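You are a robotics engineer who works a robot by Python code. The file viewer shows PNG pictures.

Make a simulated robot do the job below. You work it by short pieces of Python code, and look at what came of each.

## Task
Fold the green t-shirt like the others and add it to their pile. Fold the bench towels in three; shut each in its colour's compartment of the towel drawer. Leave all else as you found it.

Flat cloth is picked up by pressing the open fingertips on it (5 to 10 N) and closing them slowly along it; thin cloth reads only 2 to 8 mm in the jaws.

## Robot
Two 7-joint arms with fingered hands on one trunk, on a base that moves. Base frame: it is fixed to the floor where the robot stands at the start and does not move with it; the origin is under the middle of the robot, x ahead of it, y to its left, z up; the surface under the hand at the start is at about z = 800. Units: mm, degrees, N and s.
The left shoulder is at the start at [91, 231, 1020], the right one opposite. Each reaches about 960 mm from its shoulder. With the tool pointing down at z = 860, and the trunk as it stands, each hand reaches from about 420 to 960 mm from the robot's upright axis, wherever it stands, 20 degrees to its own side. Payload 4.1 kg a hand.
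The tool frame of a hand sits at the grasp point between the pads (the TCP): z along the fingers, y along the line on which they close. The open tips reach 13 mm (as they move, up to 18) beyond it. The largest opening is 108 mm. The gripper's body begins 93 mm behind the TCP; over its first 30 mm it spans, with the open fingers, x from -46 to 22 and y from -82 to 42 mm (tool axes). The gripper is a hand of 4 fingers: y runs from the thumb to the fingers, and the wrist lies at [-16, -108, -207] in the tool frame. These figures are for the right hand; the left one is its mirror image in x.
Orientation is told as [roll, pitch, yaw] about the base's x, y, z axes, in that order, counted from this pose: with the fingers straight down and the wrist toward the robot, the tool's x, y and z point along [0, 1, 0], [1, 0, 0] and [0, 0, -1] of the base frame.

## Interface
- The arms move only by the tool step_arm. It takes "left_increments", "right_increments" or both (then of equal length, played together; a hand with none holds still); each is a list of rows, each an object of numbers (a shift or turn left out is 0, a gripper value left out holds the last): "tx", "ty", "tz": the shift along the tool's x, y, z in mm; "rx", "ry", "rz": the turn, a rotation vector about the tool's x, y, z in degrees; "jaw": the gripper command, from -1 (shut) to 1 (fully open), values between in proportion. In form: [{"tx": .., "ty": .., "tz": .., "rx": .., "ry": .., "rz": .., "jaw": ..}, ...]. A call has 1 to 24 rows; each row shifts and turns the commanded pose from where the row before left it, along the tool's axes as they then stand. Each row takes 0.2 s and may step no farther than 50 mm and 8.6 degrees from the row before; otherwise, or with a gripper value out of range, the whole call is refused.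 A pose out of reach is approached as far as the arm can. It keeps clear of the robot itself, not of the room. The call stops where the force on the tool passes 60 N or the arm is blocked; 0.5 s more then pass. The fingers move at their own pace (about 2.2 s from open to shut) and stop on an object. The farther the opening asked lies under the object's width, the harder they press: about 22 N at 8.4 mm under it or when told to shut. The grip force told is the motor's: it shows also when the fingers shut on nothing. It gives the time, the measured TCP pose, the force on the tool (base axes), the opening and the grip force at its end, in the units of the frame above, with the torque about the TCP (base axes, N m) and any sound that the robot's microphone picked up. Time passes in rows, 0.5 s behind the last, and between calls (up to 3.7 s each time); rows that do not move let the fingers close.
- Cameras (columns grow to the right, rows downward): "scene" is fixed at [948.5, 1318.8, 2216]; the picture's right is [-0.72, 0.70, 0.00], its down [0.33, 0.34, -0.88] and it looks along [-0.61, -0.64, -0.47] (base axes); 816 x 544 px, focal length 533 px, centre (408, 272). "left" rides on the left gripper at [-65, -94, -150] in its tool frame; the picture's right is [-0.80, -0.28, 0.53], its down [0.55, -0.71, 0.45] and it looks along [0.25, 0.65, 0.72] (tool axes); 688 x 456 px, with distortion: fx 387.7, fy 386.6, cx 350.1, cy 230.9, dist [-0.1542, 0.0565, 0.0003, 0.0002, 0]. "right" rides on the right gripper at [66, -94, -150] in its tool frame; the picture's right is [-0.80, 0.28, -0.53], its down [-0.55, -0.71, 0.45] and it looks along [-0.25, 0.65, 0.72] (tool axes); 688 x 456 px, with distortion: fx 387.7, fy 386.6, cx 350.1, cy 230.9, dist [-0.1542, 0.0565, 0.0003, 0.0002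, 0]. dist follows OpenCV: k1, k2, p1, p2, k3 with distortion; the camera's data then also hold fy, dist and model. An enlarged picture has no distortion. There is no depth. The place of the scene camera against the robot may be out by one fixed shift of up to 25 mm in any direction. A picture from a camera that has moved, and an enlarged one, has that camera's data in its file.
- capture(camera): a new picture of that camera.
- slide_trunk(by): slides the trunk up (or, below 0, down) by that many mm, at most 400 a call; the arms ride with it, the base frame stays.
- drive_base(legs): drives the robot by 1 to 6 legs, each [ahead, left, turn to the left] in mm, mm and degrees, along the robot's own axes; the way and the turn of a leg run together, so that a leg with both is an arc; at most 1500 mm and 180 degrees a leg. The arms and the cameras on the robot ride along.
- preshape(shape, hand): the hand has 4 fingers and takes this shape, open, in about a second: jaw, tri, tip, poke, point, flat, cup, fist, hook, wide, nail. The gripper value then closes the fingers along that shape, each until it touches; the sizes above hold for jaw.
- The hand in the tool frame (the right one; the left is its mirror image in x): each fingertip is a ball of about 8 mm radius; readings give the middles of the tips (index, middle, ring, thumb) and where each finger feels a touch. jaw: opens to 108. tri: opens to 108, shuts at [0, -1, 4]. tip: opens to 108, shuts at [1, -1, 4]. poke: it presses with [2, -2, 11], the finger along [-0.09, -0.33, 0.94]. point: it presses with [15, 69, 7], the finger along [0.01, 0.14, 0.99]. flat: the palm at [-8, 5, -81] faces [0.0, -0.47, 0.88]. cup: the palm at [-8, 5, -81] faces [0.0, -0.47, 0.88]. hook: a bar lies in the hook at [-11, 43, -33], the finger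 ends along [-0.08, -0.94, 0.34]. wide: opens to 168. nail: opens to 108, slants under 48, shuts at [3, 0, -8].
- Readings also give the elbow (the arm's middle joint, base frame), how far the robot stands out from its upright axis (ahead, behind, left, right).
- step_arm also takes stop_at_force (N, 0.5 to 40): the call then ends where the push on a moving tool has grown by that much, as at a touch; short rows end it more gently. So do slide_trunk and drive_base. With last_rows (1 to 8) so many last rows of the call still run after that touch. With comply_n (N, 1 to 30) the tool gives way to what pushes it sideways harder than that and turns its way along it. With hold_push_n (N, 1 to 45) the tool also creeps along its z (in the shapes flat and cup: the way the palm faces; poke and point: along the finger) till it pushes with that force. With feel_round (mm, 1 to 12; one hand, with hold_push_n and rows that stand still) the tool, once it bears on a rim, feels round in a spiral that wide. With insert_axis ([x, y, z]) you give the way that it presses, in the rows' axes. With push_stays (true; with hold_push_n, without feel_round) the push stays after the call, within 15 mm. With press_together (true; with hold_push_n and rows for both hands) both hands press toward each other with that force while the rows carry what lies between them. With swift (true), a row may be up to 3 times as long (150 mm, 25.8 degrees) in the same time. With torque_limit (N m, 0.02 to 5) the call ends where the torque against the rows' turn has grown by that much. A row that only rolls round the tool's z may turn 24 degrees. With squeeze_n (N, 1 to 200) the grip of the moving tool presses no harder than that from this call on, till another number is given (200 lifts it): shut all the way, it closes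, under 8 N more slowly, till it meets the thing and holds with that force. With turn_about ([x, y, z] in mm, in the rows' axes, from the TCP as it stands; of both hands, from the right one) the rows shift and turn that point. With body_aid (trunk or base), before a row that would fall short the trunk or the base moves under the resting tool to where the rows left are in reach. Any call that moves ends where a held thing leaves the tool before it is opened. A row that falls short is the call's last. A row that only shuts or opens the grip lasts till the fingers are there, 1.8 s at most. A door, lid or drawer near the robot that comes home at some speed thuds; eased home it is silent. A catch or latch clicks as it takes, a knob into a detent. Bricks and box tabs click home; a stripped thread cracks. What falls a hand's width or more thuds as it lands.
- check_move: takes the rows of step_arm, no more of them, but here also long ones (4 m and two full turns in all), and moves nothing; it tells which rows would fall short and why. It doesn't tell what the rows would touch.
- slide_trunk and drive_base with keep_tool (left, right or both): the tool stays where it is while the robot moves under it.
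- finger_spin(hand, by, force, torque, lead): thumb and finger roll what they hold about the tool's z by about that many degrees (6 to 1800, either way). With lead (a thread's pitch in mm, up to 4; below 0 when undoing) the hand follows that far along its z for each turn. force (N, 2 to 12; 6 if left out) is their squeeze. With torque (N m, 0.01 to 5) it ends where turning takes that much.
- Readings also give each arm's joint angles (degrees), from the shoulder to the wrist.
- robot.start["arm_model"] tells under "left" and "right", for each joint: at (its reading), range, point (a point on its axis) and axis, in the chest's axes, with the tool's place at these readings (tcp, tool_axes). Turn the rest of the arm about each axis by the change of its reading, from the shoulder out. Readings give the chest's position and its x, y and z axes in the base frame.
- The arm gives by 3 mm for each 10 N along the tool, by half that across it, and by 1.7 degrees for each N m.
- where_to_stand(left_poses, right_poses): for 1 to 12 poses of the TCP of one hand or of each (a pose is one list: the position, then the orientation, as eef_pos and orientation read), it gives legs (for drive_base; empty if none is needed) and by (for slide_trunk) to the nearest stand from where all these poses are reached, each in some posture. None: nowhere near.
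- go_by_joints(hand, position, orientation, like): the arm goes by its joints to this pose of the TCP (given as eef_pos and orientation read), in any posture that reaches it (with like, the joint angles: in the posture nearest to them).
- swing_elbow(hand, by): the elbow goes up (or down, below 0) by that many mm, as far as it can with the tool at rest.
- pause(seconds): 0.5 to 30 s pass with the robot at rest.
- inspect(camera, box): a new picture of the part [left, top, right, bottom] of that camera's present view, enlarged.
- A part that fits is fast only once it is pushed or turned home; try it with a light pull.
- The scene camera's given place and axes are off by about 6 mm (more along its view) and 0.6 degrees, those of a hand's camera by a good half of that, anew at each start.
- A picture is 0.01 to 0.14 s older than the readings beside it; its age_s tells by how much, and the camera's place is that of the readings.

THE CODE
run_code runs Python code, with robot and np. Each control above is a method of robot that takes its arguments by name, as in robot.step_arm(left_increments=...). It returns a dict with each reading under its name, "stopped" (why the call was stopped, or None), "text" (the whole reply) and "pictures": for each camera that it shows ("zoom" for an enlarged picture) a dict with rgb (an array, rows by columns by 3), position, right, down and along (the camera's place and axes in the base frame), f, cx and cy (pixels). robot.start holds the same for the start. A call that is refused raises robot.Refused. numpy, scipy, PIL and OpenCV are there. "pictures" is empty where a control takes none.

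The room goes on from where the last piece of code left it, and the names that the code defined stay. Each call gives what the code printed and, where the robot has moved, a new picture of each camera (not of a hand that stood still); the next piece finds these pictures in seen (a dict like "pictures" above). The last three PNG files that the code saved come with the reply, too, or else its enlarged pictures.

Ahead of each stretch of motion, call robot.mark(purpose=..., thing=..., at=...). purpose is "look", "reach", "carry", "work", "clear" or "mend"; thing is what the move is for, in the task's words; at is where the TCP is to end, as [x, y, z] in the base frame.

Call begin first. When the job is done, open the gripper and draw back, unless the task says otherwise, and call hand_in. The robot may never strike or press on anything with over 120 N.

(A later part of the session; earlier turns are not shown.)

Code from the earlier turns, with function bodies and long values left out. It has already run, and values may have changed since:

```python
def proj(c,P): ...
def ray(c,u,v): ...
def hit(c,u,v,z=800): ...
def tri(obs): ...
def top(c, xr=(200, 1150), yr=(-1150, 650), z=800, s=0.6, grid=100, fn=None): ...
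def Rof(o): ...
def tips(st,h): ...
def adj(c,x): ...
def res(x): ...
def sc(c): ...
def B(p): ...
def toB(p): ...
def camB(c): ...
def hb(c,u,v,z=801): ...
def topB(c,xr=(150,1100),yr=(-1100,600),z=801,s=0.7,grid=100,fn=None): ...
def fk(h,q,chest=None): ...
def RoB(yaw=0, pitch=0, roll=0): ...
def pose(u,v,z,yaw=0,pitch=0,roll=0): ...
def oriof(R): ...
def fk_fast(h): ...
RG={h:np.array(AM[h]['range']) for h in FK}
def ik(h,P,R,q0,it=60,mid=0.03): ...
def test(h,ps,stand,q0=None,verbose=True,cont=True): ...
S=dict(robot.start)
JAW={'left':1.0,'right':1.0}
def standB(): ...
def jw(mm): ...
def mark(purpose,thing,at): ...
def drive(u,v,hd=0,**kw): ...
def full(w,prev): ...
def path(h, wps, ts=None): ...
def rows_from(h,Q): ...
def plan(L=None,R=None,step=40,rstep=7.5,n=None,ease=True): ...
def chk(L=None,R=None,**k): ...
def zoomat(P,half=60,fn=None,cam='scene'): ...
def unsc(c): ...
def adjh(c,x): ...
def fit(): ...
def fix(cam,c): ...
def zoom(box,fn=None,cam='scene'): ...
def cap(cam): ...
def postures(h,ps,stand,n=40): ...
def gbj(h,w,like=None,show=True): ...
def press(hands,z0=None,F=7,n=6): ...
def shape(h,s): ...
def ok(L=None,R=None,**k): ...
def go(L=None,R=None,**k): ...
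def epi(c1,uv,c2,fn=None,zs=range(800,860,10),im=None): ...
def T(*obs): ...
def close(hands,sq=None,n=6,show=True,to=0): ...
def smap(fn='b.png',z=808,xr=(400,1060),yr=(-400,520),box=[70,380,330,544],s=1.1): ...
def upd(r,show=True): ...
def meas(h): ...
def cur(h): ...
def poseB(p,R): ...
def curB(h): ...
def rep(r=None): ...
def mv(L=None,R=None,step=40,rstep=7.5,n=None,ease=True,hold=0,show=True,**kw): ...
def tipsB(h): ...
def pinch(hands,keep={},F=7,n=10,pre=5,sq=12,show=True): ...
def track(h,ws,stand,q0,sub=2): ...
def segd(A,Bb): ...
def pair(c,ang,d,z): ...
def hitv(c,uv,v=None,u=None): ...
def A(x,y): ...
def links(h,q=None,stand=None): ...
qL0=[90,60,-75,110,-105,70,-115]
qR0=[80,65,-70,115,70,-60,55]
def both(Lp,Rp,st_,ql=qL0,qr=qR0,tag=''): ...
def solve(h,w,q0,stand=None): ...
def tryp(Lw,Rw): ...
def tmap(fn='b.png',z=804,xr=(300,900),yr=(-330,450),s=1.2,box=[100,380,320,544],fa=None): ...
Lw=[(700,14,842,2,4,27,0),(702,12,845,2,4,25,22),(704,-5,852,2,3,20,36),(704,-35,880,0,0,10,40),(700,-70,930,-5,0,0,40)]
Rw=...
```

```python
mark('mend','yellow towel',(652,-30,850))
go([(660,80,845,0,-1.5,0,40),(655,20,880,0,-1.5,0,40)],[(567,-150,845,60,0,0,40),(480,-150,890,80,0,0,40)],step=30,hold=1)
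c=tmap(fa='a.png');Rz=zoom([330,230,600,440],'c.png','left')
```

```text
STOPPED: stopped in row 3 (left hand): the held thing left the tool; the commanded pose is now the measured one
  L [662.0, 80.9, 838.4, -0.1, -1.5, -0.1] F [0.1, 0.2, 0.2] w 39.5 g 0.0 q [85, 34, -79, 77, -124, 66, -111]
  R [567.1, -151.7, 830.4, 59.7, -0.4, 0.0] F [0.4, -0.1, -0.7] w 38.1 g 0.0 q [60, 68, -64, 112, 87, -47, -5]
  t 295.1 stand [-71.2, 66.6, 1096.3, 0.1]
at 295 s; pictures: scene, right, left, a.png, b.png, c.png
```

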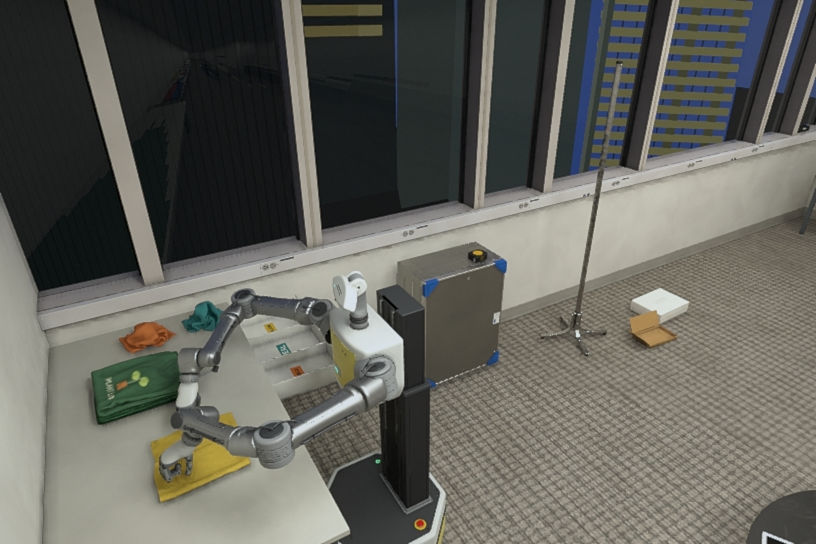

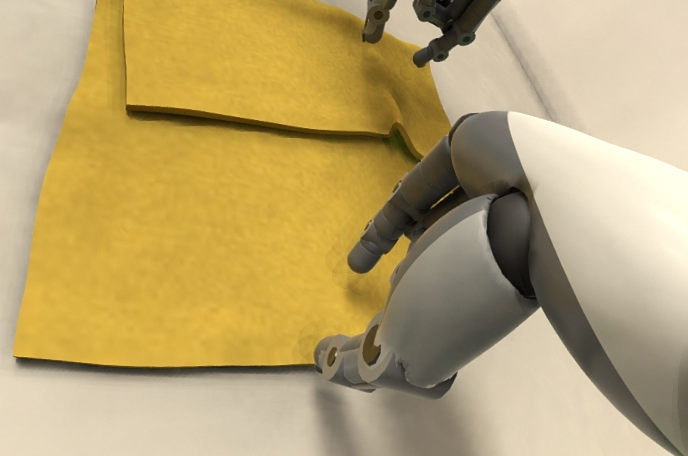

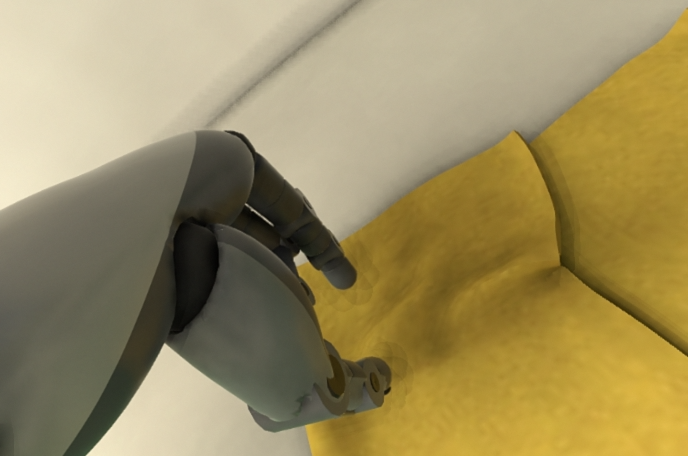

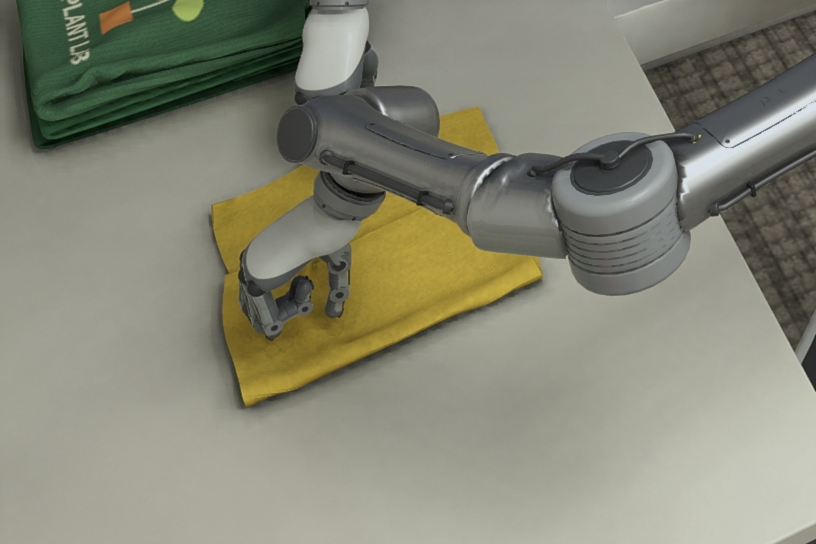

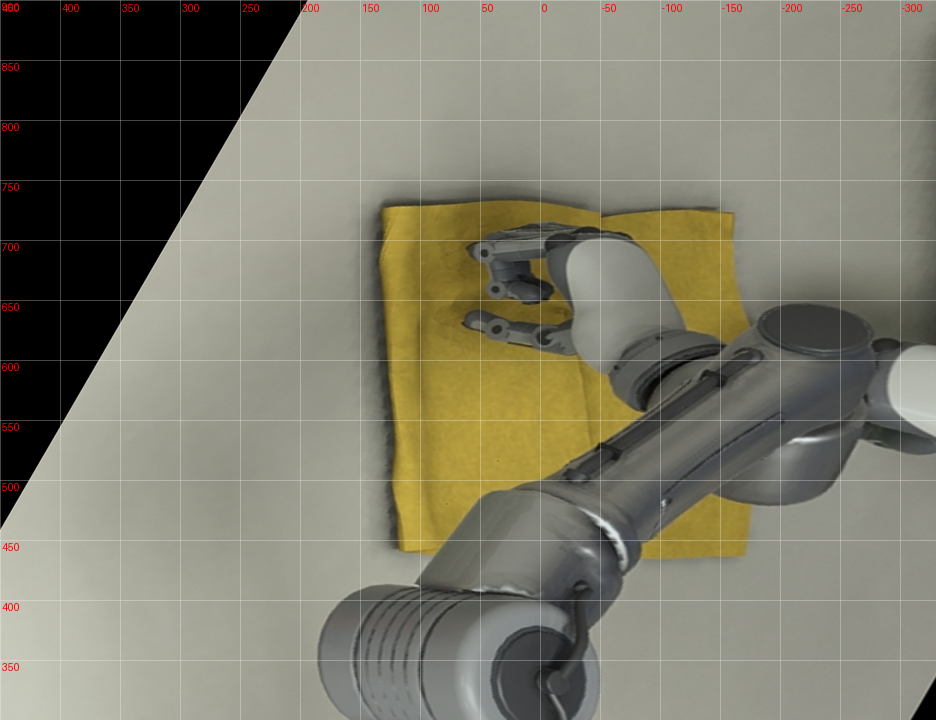

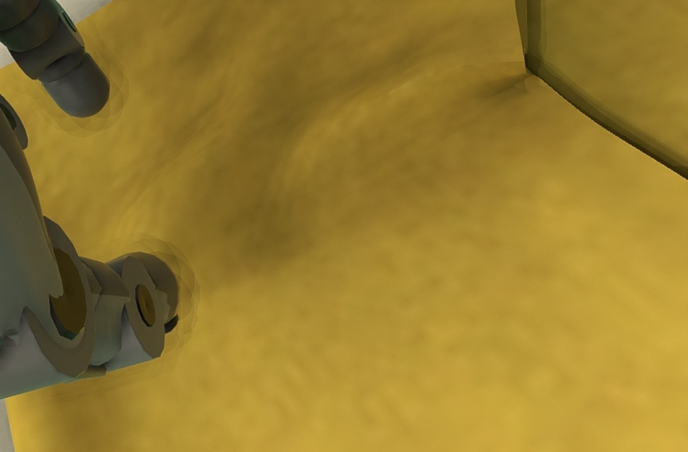

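```python
cr=cap('right');cl=cap('left')
print('flap near',hb(cr,127,105,808).round(),'flap mid',hb(cr,260,122,808).round(),'tunnel',hb(cr,397,124,818).round(),hb(cr,388,135,808).round(),'near right',hb(cr,14,356,804).round(),hb(cr,200,365,804).round())
print('flap far',hb(cl,514,130,808).round(),'tunnel',hb(cl,560,264,808).round(),hb(cl,553,215,818).round())
print('scene',[hb(c,*uv,zz).round().tolist() for uv,zz in [((211,205),804),((481,108),804),((243,398),812),((542,270),812),((400,330),812)]])
```

```text
flap near [462. -41. 808.] flap mid [537. -31. 808.] tunnel [648.  -4. 818.] [645.  -8. 808.] near right [ 436. -167.  804.] [ 502. -173.  804.]
flap far [728. -41. 808.] tunnel [643. -12. 808.] [661. -22. 818.]
scene [[723.0, -162.0, 804.0], [435.0, -166.0, 804.0], [727.0, 127.0, 812.0], [440.0, 115.0, 812.0], [582.0, 120.0, 812.0]]
at 295 s; pictures: none, as the robot has not moved
```

```python
Rw=[(480,-150,870,80,0,0,40),(455,-143,815,88,0,0),(455,-45,915,88,10,0),(455,38,838,88,25,0)]
for y0,y1,p,rl in ((-30,-15,-5,-25),(-15,0,0,-30),(0,10,0,-30),(-40,-20,-15,-20)):
    Lw=[(680,-60,880,y0/2,0,0,40),(700,-143,815,y0,0,0),(700,-45,915,(y0+y1)/2,p/2,rl/2),(702,38,838,y1,p,rl)]
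    print(y0,y1,tryp(Lw,Rw))
```

```text
-30 -15 every row is in reach
-15 0 every row is in reach
0 10 every row is in reach
-40 -20 left hand would fall short: row 7, 8 (row 7: joint 7 at its end (1 is at the shoulder); short by 4.0 mm and 1.0 degrees; another posture of the arm reaches the last pose;
at 295 s; pictures: scene
```

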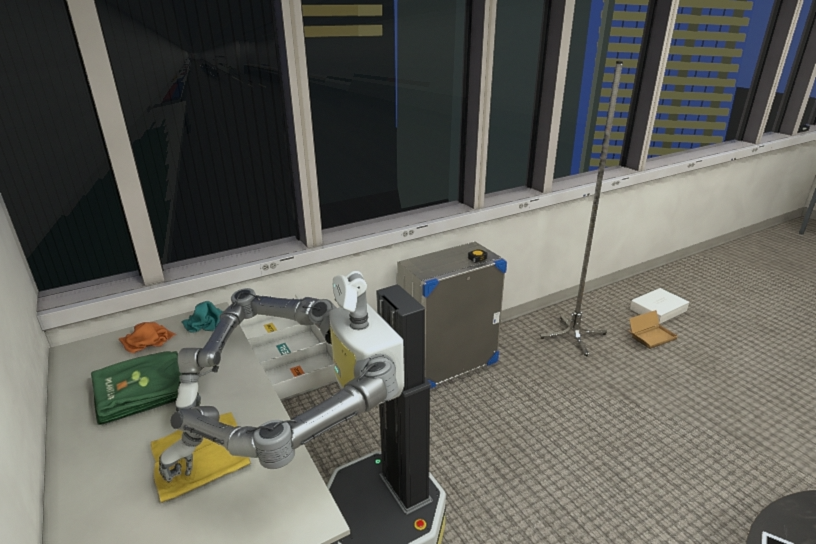

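```python
mark('reach','yellow towel',(700,-144,820))
go([(675,-20,880,-12,0,0,40),(698,-135,860,-28,-1,0,40),(700,-144,826,-30,-1,0,40)],[(520,-150,862,65,0,0,40),(462,-146,855,72,-1,0,40),(457,-146,826,75,-1,0,40)],step=35,hold=1)
print(tipsB('left')[[0,3]],tipsB('right')[[0,3]])
zoom([250,210,470,420],'a.png','left');zoom([230,210,450,420],'b.png','right')
```

```text
L [699.0, -144.0, 825.0, -29.7, -1.0, 0.0] F [-0.5, -1.2, 0.1] w 39.7 g 0.0 q [88, 0, -69, 26, -107, 48, -165]
  R [455.9, -145.1, 827.5, 74.8, -1.1, -0.2] F [0.0, 0.0, 0.1] w 38.4 g 0.0 q [56, 77, -63, 128, 92, -45, -16]
  t 298.0 stand [-71.3, 66.6, 1096.7, 0.1]
[[ 723.9 -158.   821.6]
 [ 676.2 -128.3  821.4]] [[ 463.  -119.2  823.9]
 [ 450.4 -172.9  824.1]]
at 298 s; pictures: scene, right, left, a.png, b.png
```

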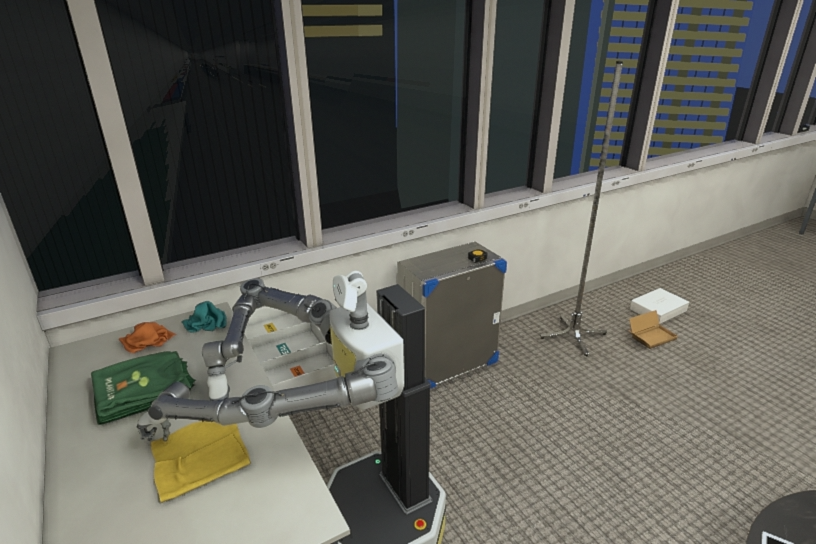

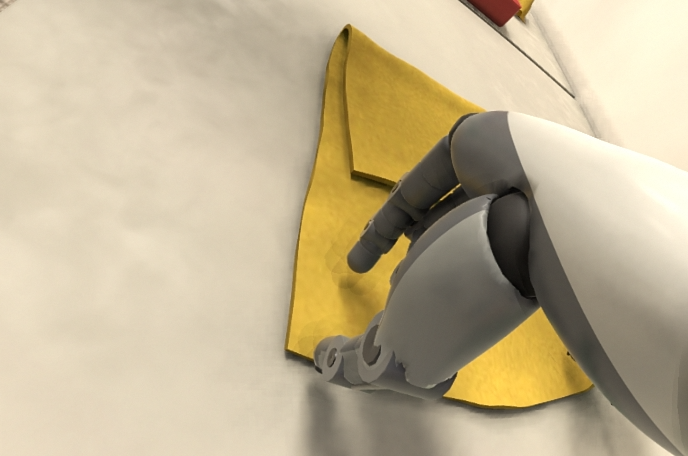

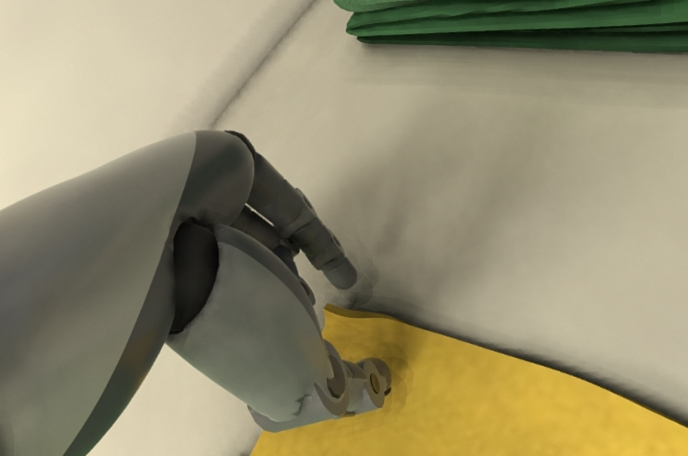

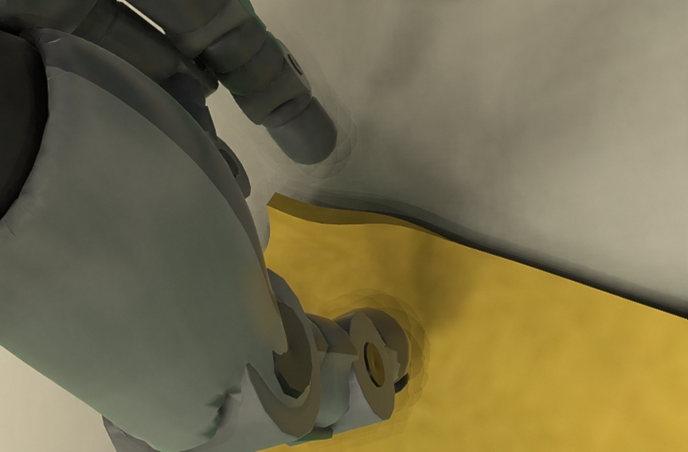

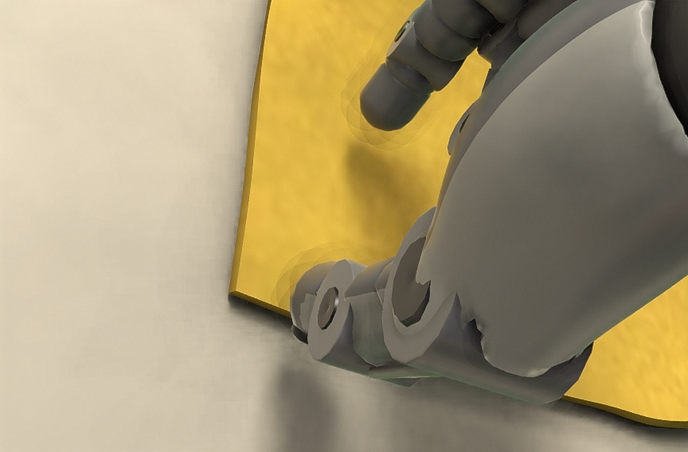

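```python
cl=cap('left');cr=cap('right');kl=hb(cl,325,308,805);kr=hb(cr,286,350,804);print(kl.round(1),hb(cl,400,322,804).round(1),kr.round(1))
mark('work','yellow towel',(702,38,838))
iL=np.array([kl[0]-3,kl[1]-2]);tl=iL-27*np.array([np.cos(np.radians(-30)),np.sin(np.radians(-30))])
mv([(tl[0],tl[1],817)],[(457,-145,817)],n=2,show=False)
pinch(['left','right'],{'left':-0.7,'right':0.7},F=6,sq=14,pre=4,n=8)
zoom([250,210,470,420],'a.png','left');zoom([230,210,450,420],'b.png','right')
```

```text
[ 735.1 -136.6  805. ] [ 688.6 -154.   804. ] [ 436.6 -170.5  804. ]
  L [695.5, -119.9, 814.3, -29.9, -1.4, -0.1] F [0.7, -1.4, 7.5] w 10.5 g 13.8 q [85, 5, -71, 34, -108, 48, -161]
  R [459.6, -132.6, 812.6, 74.8, -1.1, -0.2] F [-0.4, -1.6, 8.1] w 11.6 g 13.4 q [55, 74, -64, 128, 88, -45, -14]
  t 302.0 stand [-71.3, 66.6, 1097.2, 0.1]
at 302 s; pictures: scene, right, left, a.png, b.png
```

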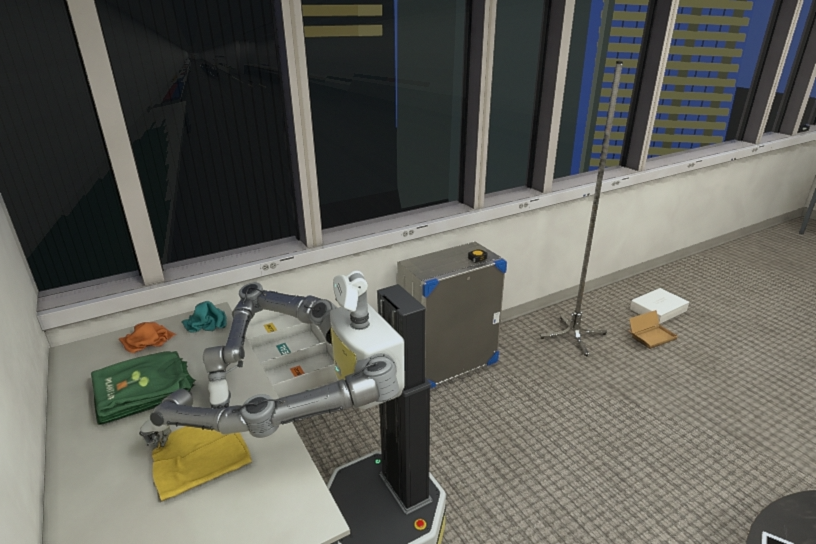

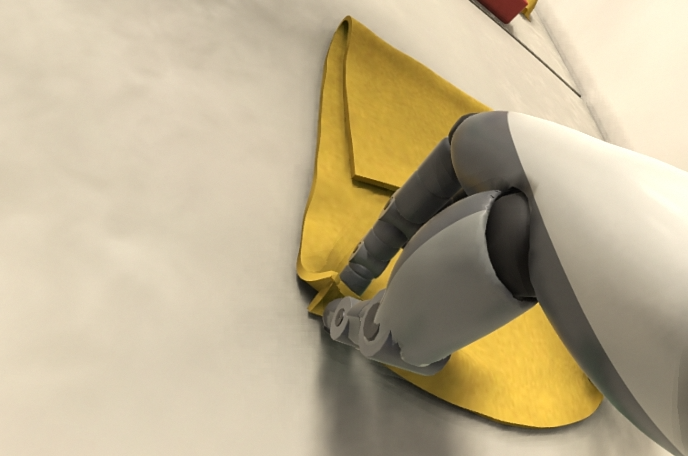

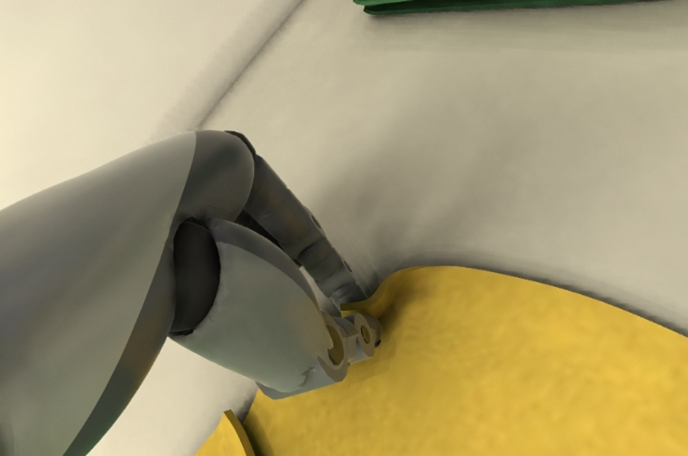

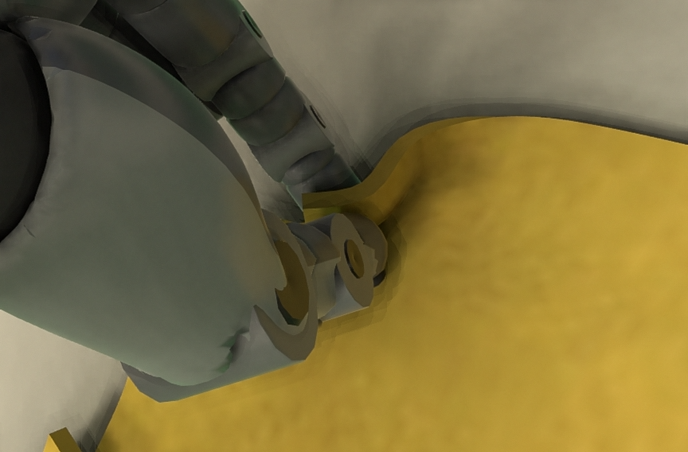

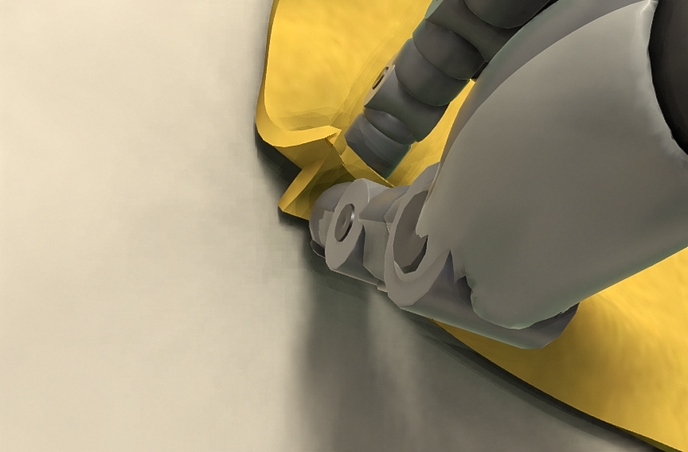

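```python
Lw=[(702,-100,858,-26,0,-5),(706,-45,893,-20,-2,-14),(708,0,868,-16,-4,-22),(708,24,842,-15,-5,-27)]
Rw=[(458,-108,862,77,3,0),(457,-45,903,80,10,0),(457,8,874,84,19,0),(457,36,842,86,25,0)]
go(Lw,Rw,step=20,hold=2)
c=tmap(fa='a.png')
```

```text
L [709.8, 23.7, 837.8, -15.0, -4.6, -26.9] F [-0.9, -0.8, 0.4] w 3.0 g 14.4 q [71, 31, -62, 59, -100, 39, -150]
  R [456.4, 36.9, 839.8, 86.4, 25.1, -0.2] F [0.3, -0.5, -0.5] w 7.2 g 14.0 q [80, 41, -75, 117, 84, -75, 6]
  t 306.4 stand [-71.3, 66.6, 1097.2, 0.1]
at 307 s; pictures: scene, right, left, a.png, b.png
```

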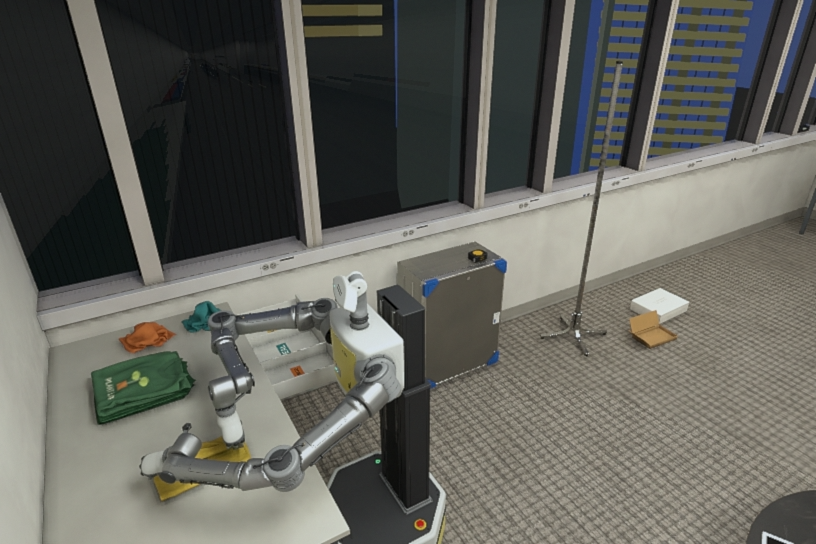

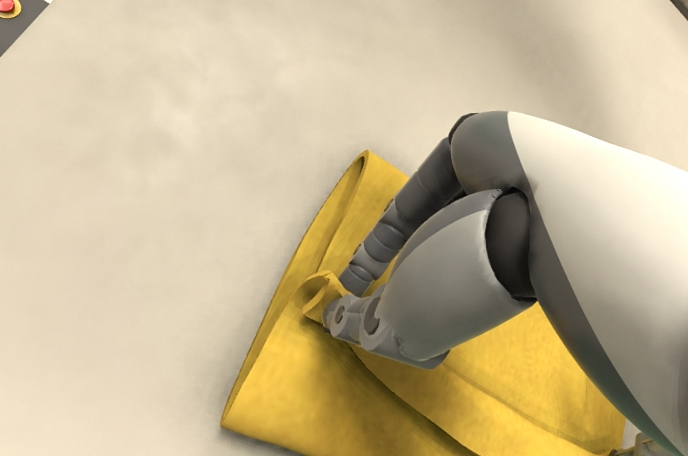

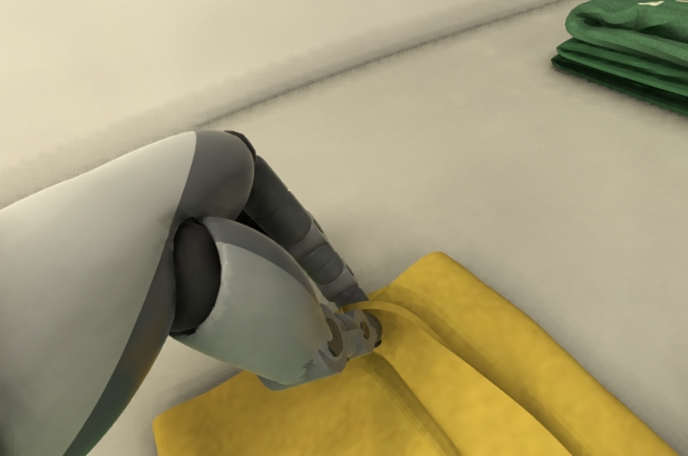

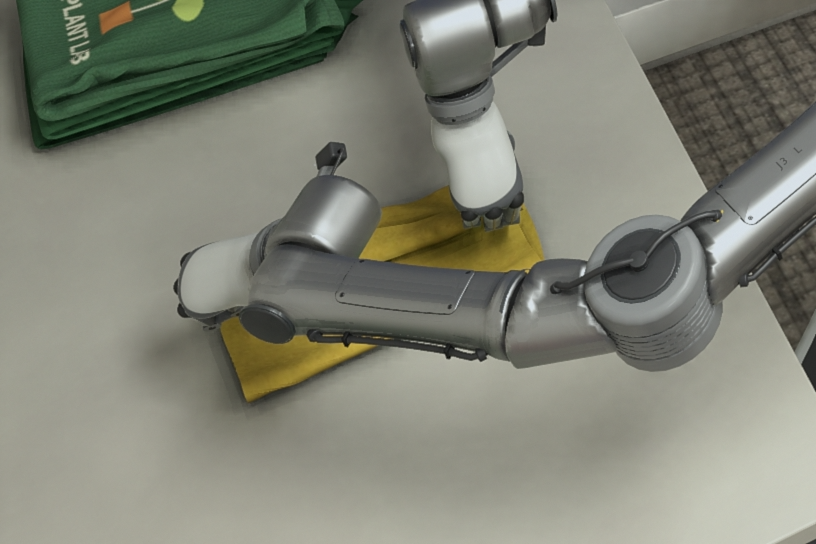

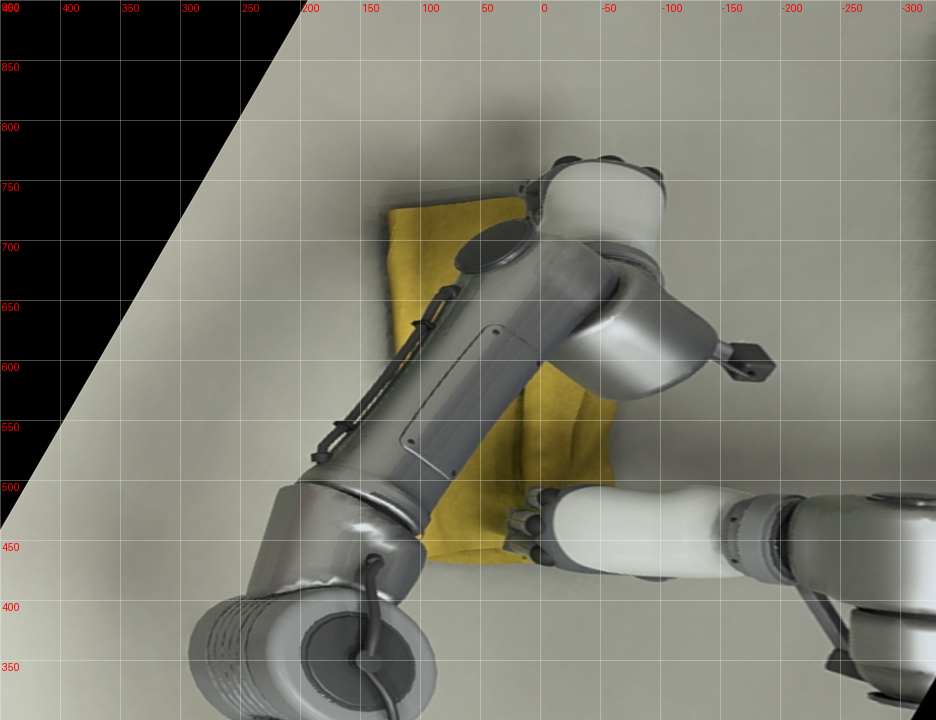

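```python
mark('clear','yellow towel',(700,110,920))
Lw=[(708,30,843,-15,-5,-26,0),(709,34,846,-15,-5,-24,22),(710,52,854,-14,-4,-18,36),(708,80,882,-10,-2,-8,40),(700,110,930,-3,0,0,40)]
Rw=[(457,42,842,86,25,0,0),(457,46,843,86,23,0,22),(457,68,848,86,16,0,34),(457,95,874,86,6,0,40),(440,60,935,80,0,0,40)]
go(Lw,Rw,step=28,hold=2)
c=tmap(fa='a.png')
```

```text
L [701.4, 109.6, 923.9, -3.0, 0.1, 0.3] F [-0.6, -0.5, 0.6] w 36.4 g 0.1 q [89, 37, -74, 69, -114, 67, -128]
  R [436.7, 60.3, 933.7, 80.6, 0.0, -0.1] F [-0.2, -0.6, 0.3] w 39.1 g 0.1 q [74, 53, -62, 130, 84, -59, 13]
  t 308.7 stand [-71.3, 66.6, 1096.8, 0.1]
at 309 s; pictures: scene, right, left, a.png, b.png
```

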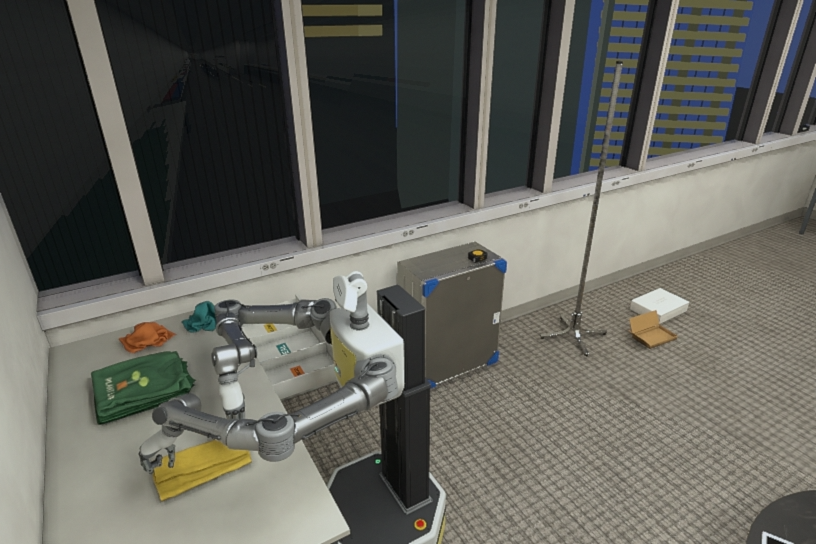

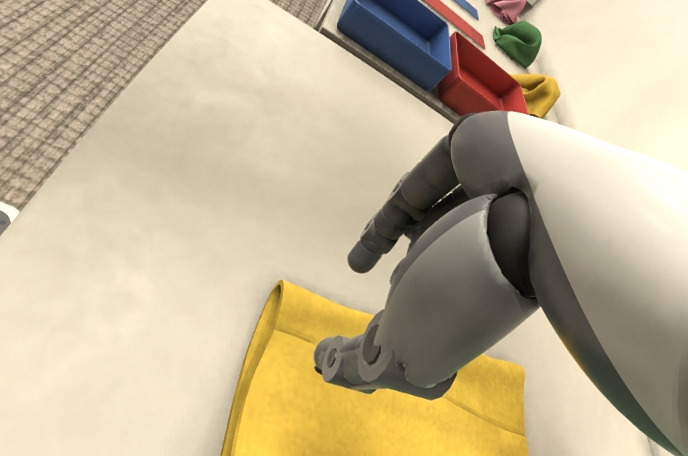

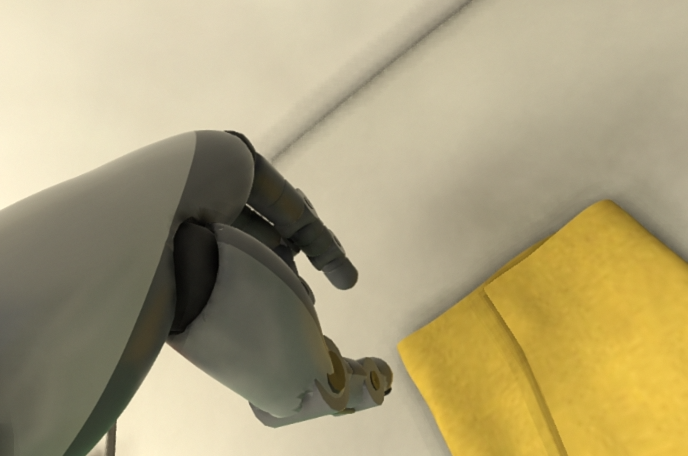

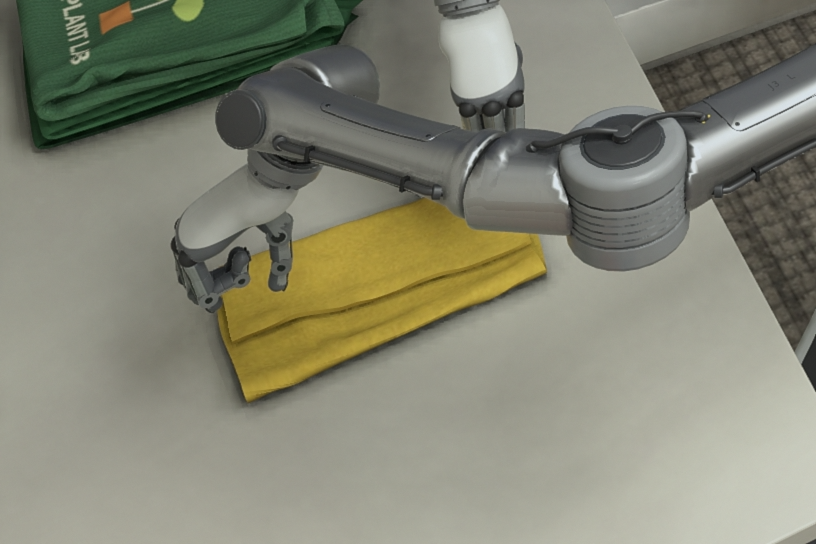

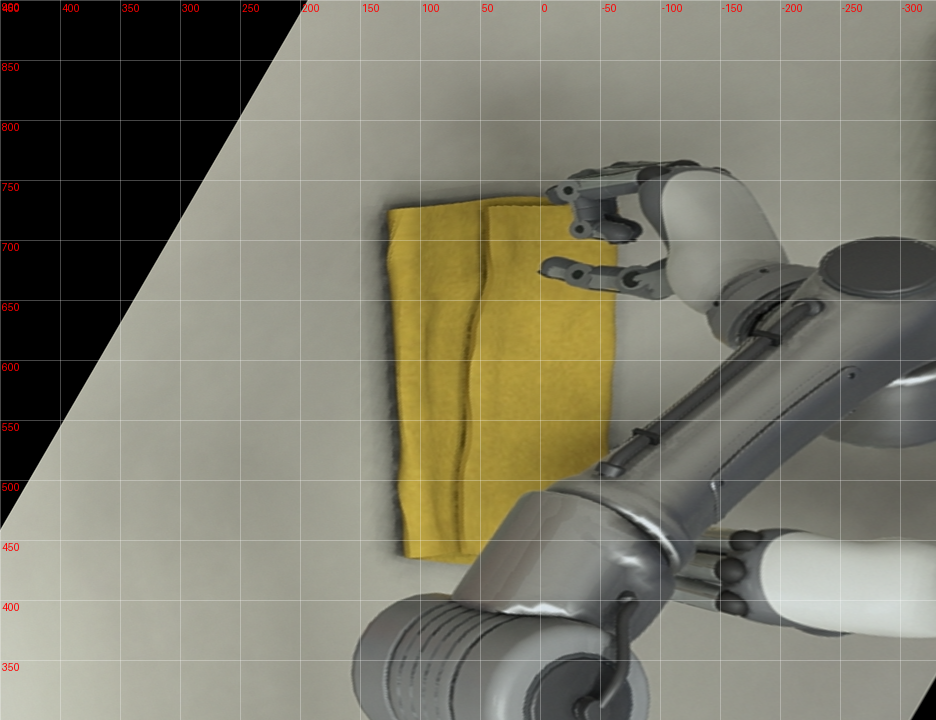

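```python
import inspect as _i
c=cap('scene')
from PIL import Image
Image.fromarray(c['rgb']).save('s.png')
tmap(fn='b.png',fa='a.png')
print(standB())
```

```text
[-7.12927707e+01  6.66244763e+01  1.09680000e+03  1.00000000e-01]
at 309 s; pictures: s.png, a.png, b.png
```

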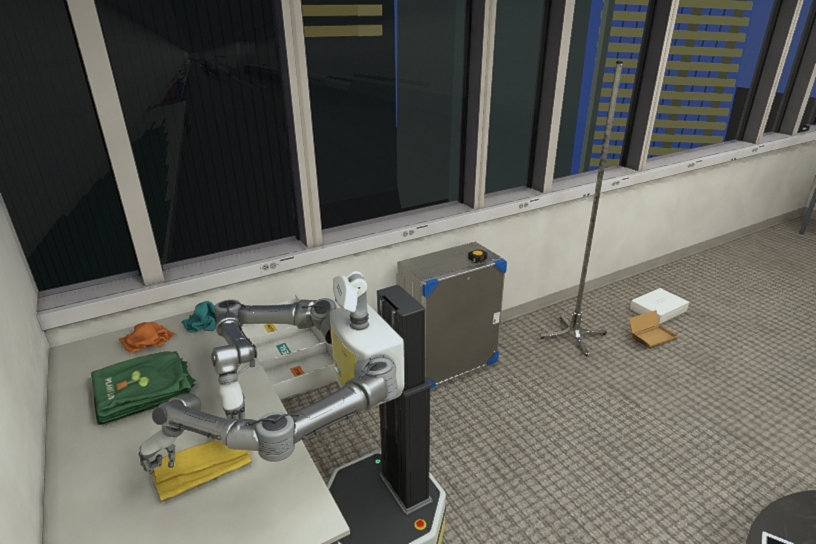

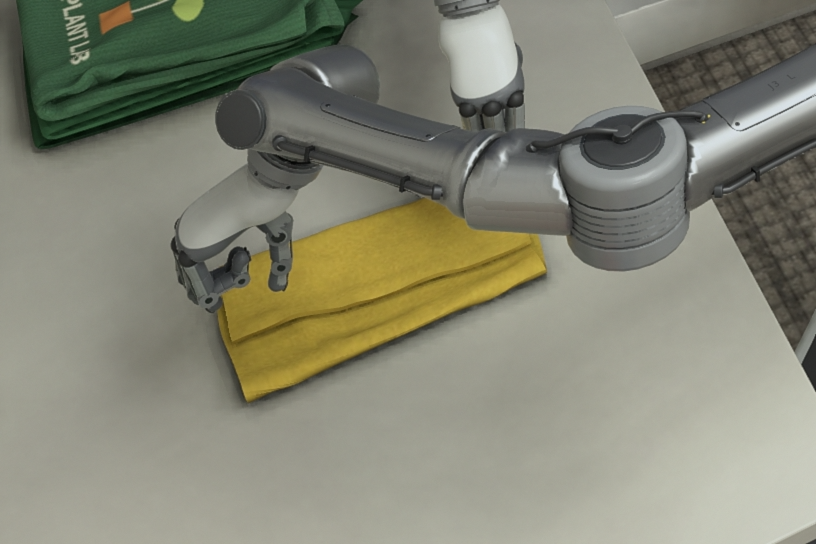

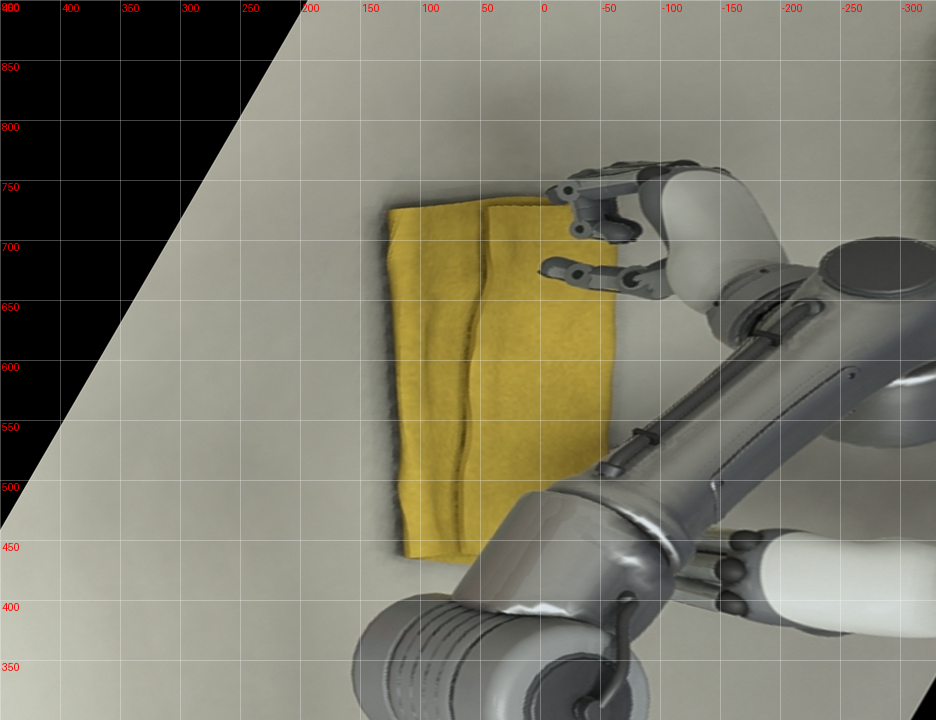

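```python
am=robot.start['arm_model']
for h in am: 
    if h in('left','right'): print(h,[j['range'] for j in am[h]['joints']] if 'joints' in am[h] else am[h].keys())
print(qL0,qR0)
cl=cap('left');cr=cap('right')
Image.fromarray(cl['rgb']).save('l.png');Image.fromarray(cr['rgb']).save('r.png')
```

```text
left dict_keys(['at', 'range', 'point', 'axis', 'slides', 'tcp', 'tool_axes'])
right dict_keys(['at', 'range', 'point', 'axis', 'slides', 'tcp', 'tool_axes'])
[90, 60, -75, 110, -105, 70, -115] [80, 65, -70, 115, 70, -60, 55]
at 309 s; pictures: l.png, r.png
```

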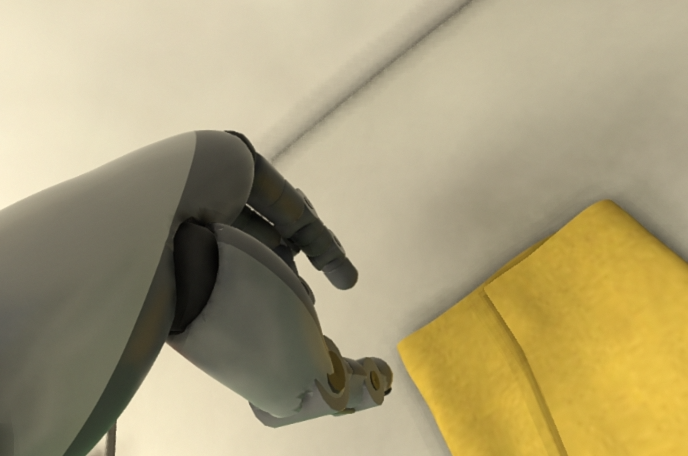

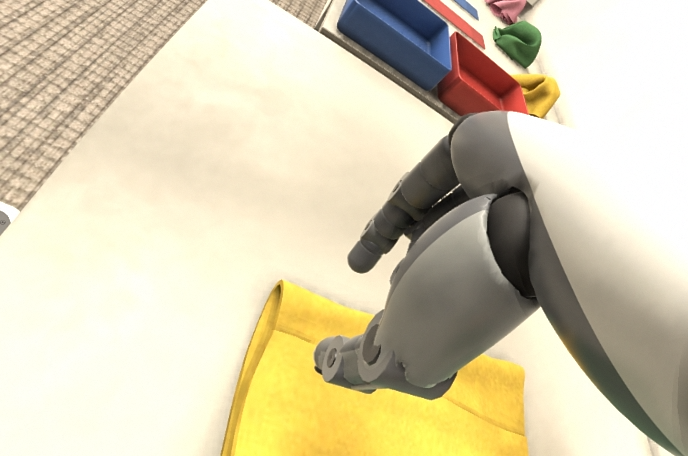

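```python
cz=zoom([100,380,320,544])
print('far-left',T((cz,(247,398)),(cl,(398,344))))
print('far flap corner',T((cz,(233,341)),(cl,(484,288))))
print('far right',hb(cl,608,199,815),hb(cl,608,199,808))
print('near-left',T((cz,(545,270)),(cr,(281,281))))
print('near flap',hb(cr,274,329,815))
print(RG)
st=standB();ql=np.array(S['left_joint angles']);qr=np.array(S['right_joint angles'])
for u in (560,640):
  for yw in (-45,-60,-75,-90):
    e,p,Q=track('left',[(u,165,900,0,0,0),(u,165,815,yw,0,0)],st,qL0,sub=6)
    e2,p2,Q2=track('right',[(u,-95,900,0,0,0),(u,-95,815,-yw,0,0)],st,qR0,sub=6)
    print(u,yw,e.round(),Q[-1].round(),p[-1][1].round(),'|',e2.round(),Q2[-1].round(),p2[-1][1].round())
```

```text
far-left (array([724.6, 131.5, 815.6]), array([1.1, 1.1]))
far flap corner (array([725.3,  56.1, 816.6]), array([0.7, 0.7]))
far right [726.35252628 -46.87085136 815.        ] [729.60468636 -49.41257824 808.        ]
near-left (array([437.1, 116.5, 811.9]), array([0.3, 0.3]))
near flap [440.59232049  75.81135692 815.        ]
{'left': array([[ -66.,  170.],
       [ -23.,  147.],
       [-147.,  147.],
       [   2.,  144.],
       [-164.,  164.],
       [-115.,  115.],
       [-172.,  172.]]), 'right': array([[ -66.,  170.],
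       [ -23.,  147.],
       [-147.,  147.],
       [   2.,  144.],
       [-164.,  164.],
       [-115.,  115.],
       [-172.,  172.]])}
560 -45 [0. 0. 0. 0. 0. 0. 0.] [  78.   55.  -84.   93.  -97.   39. -168.] [ 329.  526. 1114.] | [0. 0. 0. 0. 0. 0. 0.] [ 71.  65. -84. 116.  61. -39.  34.] [ 284. -441. 1104.]
560 -60 [ 0.  0.  0.  0.  0. 11. 45.] [ 103.   52. -123.   95.  -87.   12. -169.] [ 339.  473. 1239.] | [0. 0. 0. 0. 0. 0. 0.] [ 75.  64. -86. 112.  83. -35.   5.] [ 292. -434. 1123.]
560 -75 [ 0.  0.  0.  0. 12. 51.  0.] [ 117.   33. -143.   86. -151.  -27.  -98.] [ 359.  339. 1291.] | [0. 0. 0. 0. 0. 0. 0.] [ 75.  62. -82. 105. 104. -41. -25.] [ 302. -423. 1120.]
560 -90 [ 0.  0.  0.  0. 44.  0.  0.] [ 114.   32. -141.   81. -159.  -38. -103.] [ 366.  337. 1276.] | [0. 0. 0. 0. 0. 0. 0.] [ 74.  59. -76.  98. 115. -52. -47.] [ 314. -409. 1106.]
640 -45 [ 0.  0.  0.  0.  0.  3. 28.] [  91.   49. -105.   80.  -85.   26. -169.] [ 357.  472. 1171.] | [0. 0. 0. 0. 0. 0. 0.] [ 73.  57. -82.  99.  75. -39.  19.] [ 320. -401. 1097.]
640 -60 [ 0.  0.  0.  0. 10. 45. 80.] [  95.   52. -109.   84.  -95.   20. -169.] [ 348.  481. 1194.] | [0. 0. 0. 0. 0. 0. 0.] [ 74.  55. -79.  93.  95. -41. -12.] [ 327. -392. 1099.]
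640 -75 [ 0.  0.  0.  3. 43. 89.  0.] [ 110.   28. -142.   66. -158.  -38.  -89.] [ 380.  318. 1244.] | [0. 0. 0. 0. 0. 0. 0.] [ 73.  52. -73.  84. 109. -52. -37.] [ 337. -376. 1087.]
640 -90 [ 0.  0.  0. 28. 70.  0.  0.] [ 107.   25. -142.   57. -161.  -52.  -98.] [ 388.  309. 1220.] | [0. 0. 0. 0. 0. 0. 0.] [ 73.  47. -68.  74. 116. -64. -57.] [ 351. -351. 1076.]
at 309 s; pictures: 408_zoom.png
```

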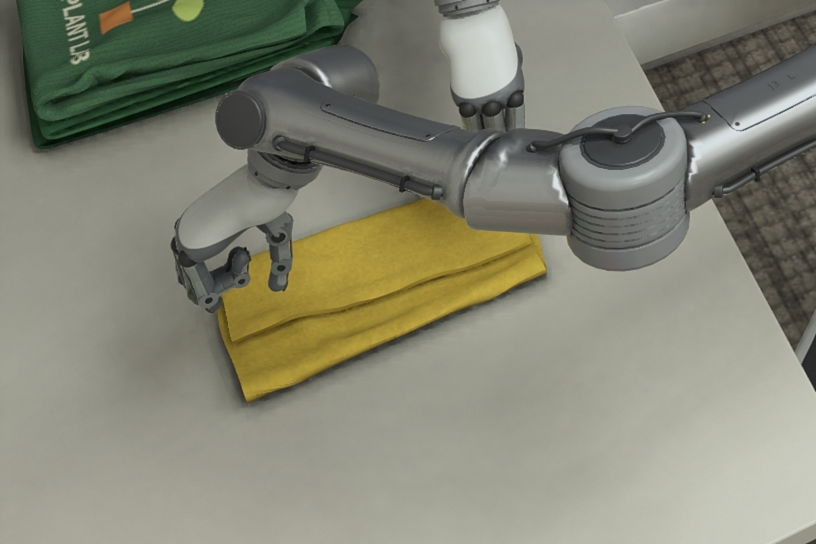

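```python
def pair(c,th,z,s,yl,yr,pl=0,pr=0):
    d=np.array([np.cos(np.radians(th)),np.sin(np.radians(th))])*s;c=np.array(c,float)
    return (*(c+d),z,yl,pl,0),(*(c-d),z,yr,pr,0)
A=[pair((581,105),1.5,815,113,-10,-5,5,-5),pair((585,75),6,930,110,-5,0,0,-5),pair((620,48),35,1060,110,15,20,-8,-8),pair((690,35),82,1128,110,45,50,-15,-15),pair((715,35),90,1095,110,50,55,-12,-12),pair((590,35),90,950,110,50,55,-5,-5),pair((435,35),90,824,110,50,55,0,0)]
Lp=[a[0] for a in A];Rp=[a[1] for a in A]
QL,QR,pL,pR=both(Lp,Rp,st,ql,qr)
print(QL.round()[::2],QR.round()[::2])
print(tipsB('left')[[0,3]],tipsB('right')[[0,3]],JAW)
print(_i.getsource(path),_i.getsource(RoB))
```

```text
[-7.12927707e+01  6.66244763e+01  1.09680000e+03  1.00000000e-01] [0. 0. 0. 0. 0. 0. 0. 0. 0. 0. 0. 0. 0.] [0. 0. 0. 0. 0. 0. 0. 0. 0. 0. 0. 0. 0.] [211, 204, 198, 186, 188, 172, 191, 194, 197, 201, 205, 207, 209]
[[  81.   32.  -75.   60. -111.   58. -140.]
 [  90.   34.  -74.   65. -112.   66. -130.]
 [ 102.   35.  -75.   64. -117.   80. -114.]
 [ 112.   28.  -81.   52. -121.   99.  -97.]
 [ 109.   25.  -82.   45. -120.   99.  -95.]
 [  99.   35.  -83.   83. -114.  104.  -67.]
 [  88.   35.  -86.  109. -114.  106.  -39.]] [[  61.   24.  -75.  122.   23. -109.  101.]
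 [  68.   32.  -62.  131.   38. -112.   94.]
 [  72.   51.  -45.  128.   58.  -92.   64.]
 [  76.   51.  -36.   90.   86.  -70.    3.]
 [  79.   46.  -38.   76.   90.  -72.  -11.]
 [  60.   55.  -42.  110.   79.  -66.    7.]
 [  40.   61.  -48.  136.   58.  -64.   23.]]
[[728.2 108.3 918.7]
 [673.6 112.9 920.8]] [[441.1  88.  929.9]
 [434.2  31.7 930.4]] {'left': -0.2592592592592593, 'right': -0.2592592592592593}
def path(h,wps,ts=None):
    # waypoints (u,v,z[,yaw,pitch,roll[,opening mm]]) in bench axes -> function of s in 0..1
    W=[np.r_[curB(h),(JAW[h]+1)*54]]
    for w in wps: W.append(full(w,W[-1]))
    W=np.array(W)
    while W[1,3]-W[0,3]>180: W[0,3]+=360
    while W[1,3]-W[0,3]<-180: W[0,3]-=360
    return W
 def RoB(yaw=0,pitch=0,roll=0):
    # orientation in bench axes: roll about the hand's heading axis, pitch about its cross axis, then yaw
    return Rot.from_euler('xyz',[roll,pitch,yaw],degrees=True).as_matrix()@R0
at 309 s; pictures: none, as the robot has not moved
```

```python
mark('mend','yellow towel: uneven thirds, take it by its left crease',(706,111,824))
r=go(L=[(705,111,870,-8,4,0,36),(706,111,825,-8,5,0,36)],R=[(452,95,880,25,-3,0,36),(456,102,825,10,-5,0,36)])
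print(tipsB('left')[[0,3]],tipsB('right')[[0,3]])
```

```text
L [707.5, 112.0, 819.7, -7.7, 5.1, 0.4] F [0.8, 0.1, -0.3] w 34.6 g 0.0 q [81, 32, -73, 59, -113, 60, -139]
  R [453.8, 102.8, 822.6, 10.2, -5.0, 0.0] F [0.5, 0.1, -0.2] w 36.7 g 0.0 q [64, 30, -78, 129, 24, -99, 94]
  t 311.4 stand [-71.3, 66.6, 1097.9, 0.1]
[[732.3 108.7 812.2]
 [682.4 117.3 818.8]] [[479.5 107.5 820.8]
 [428.6  96.5 817.4]]
at 311 s; pictures: scene, right, left
```

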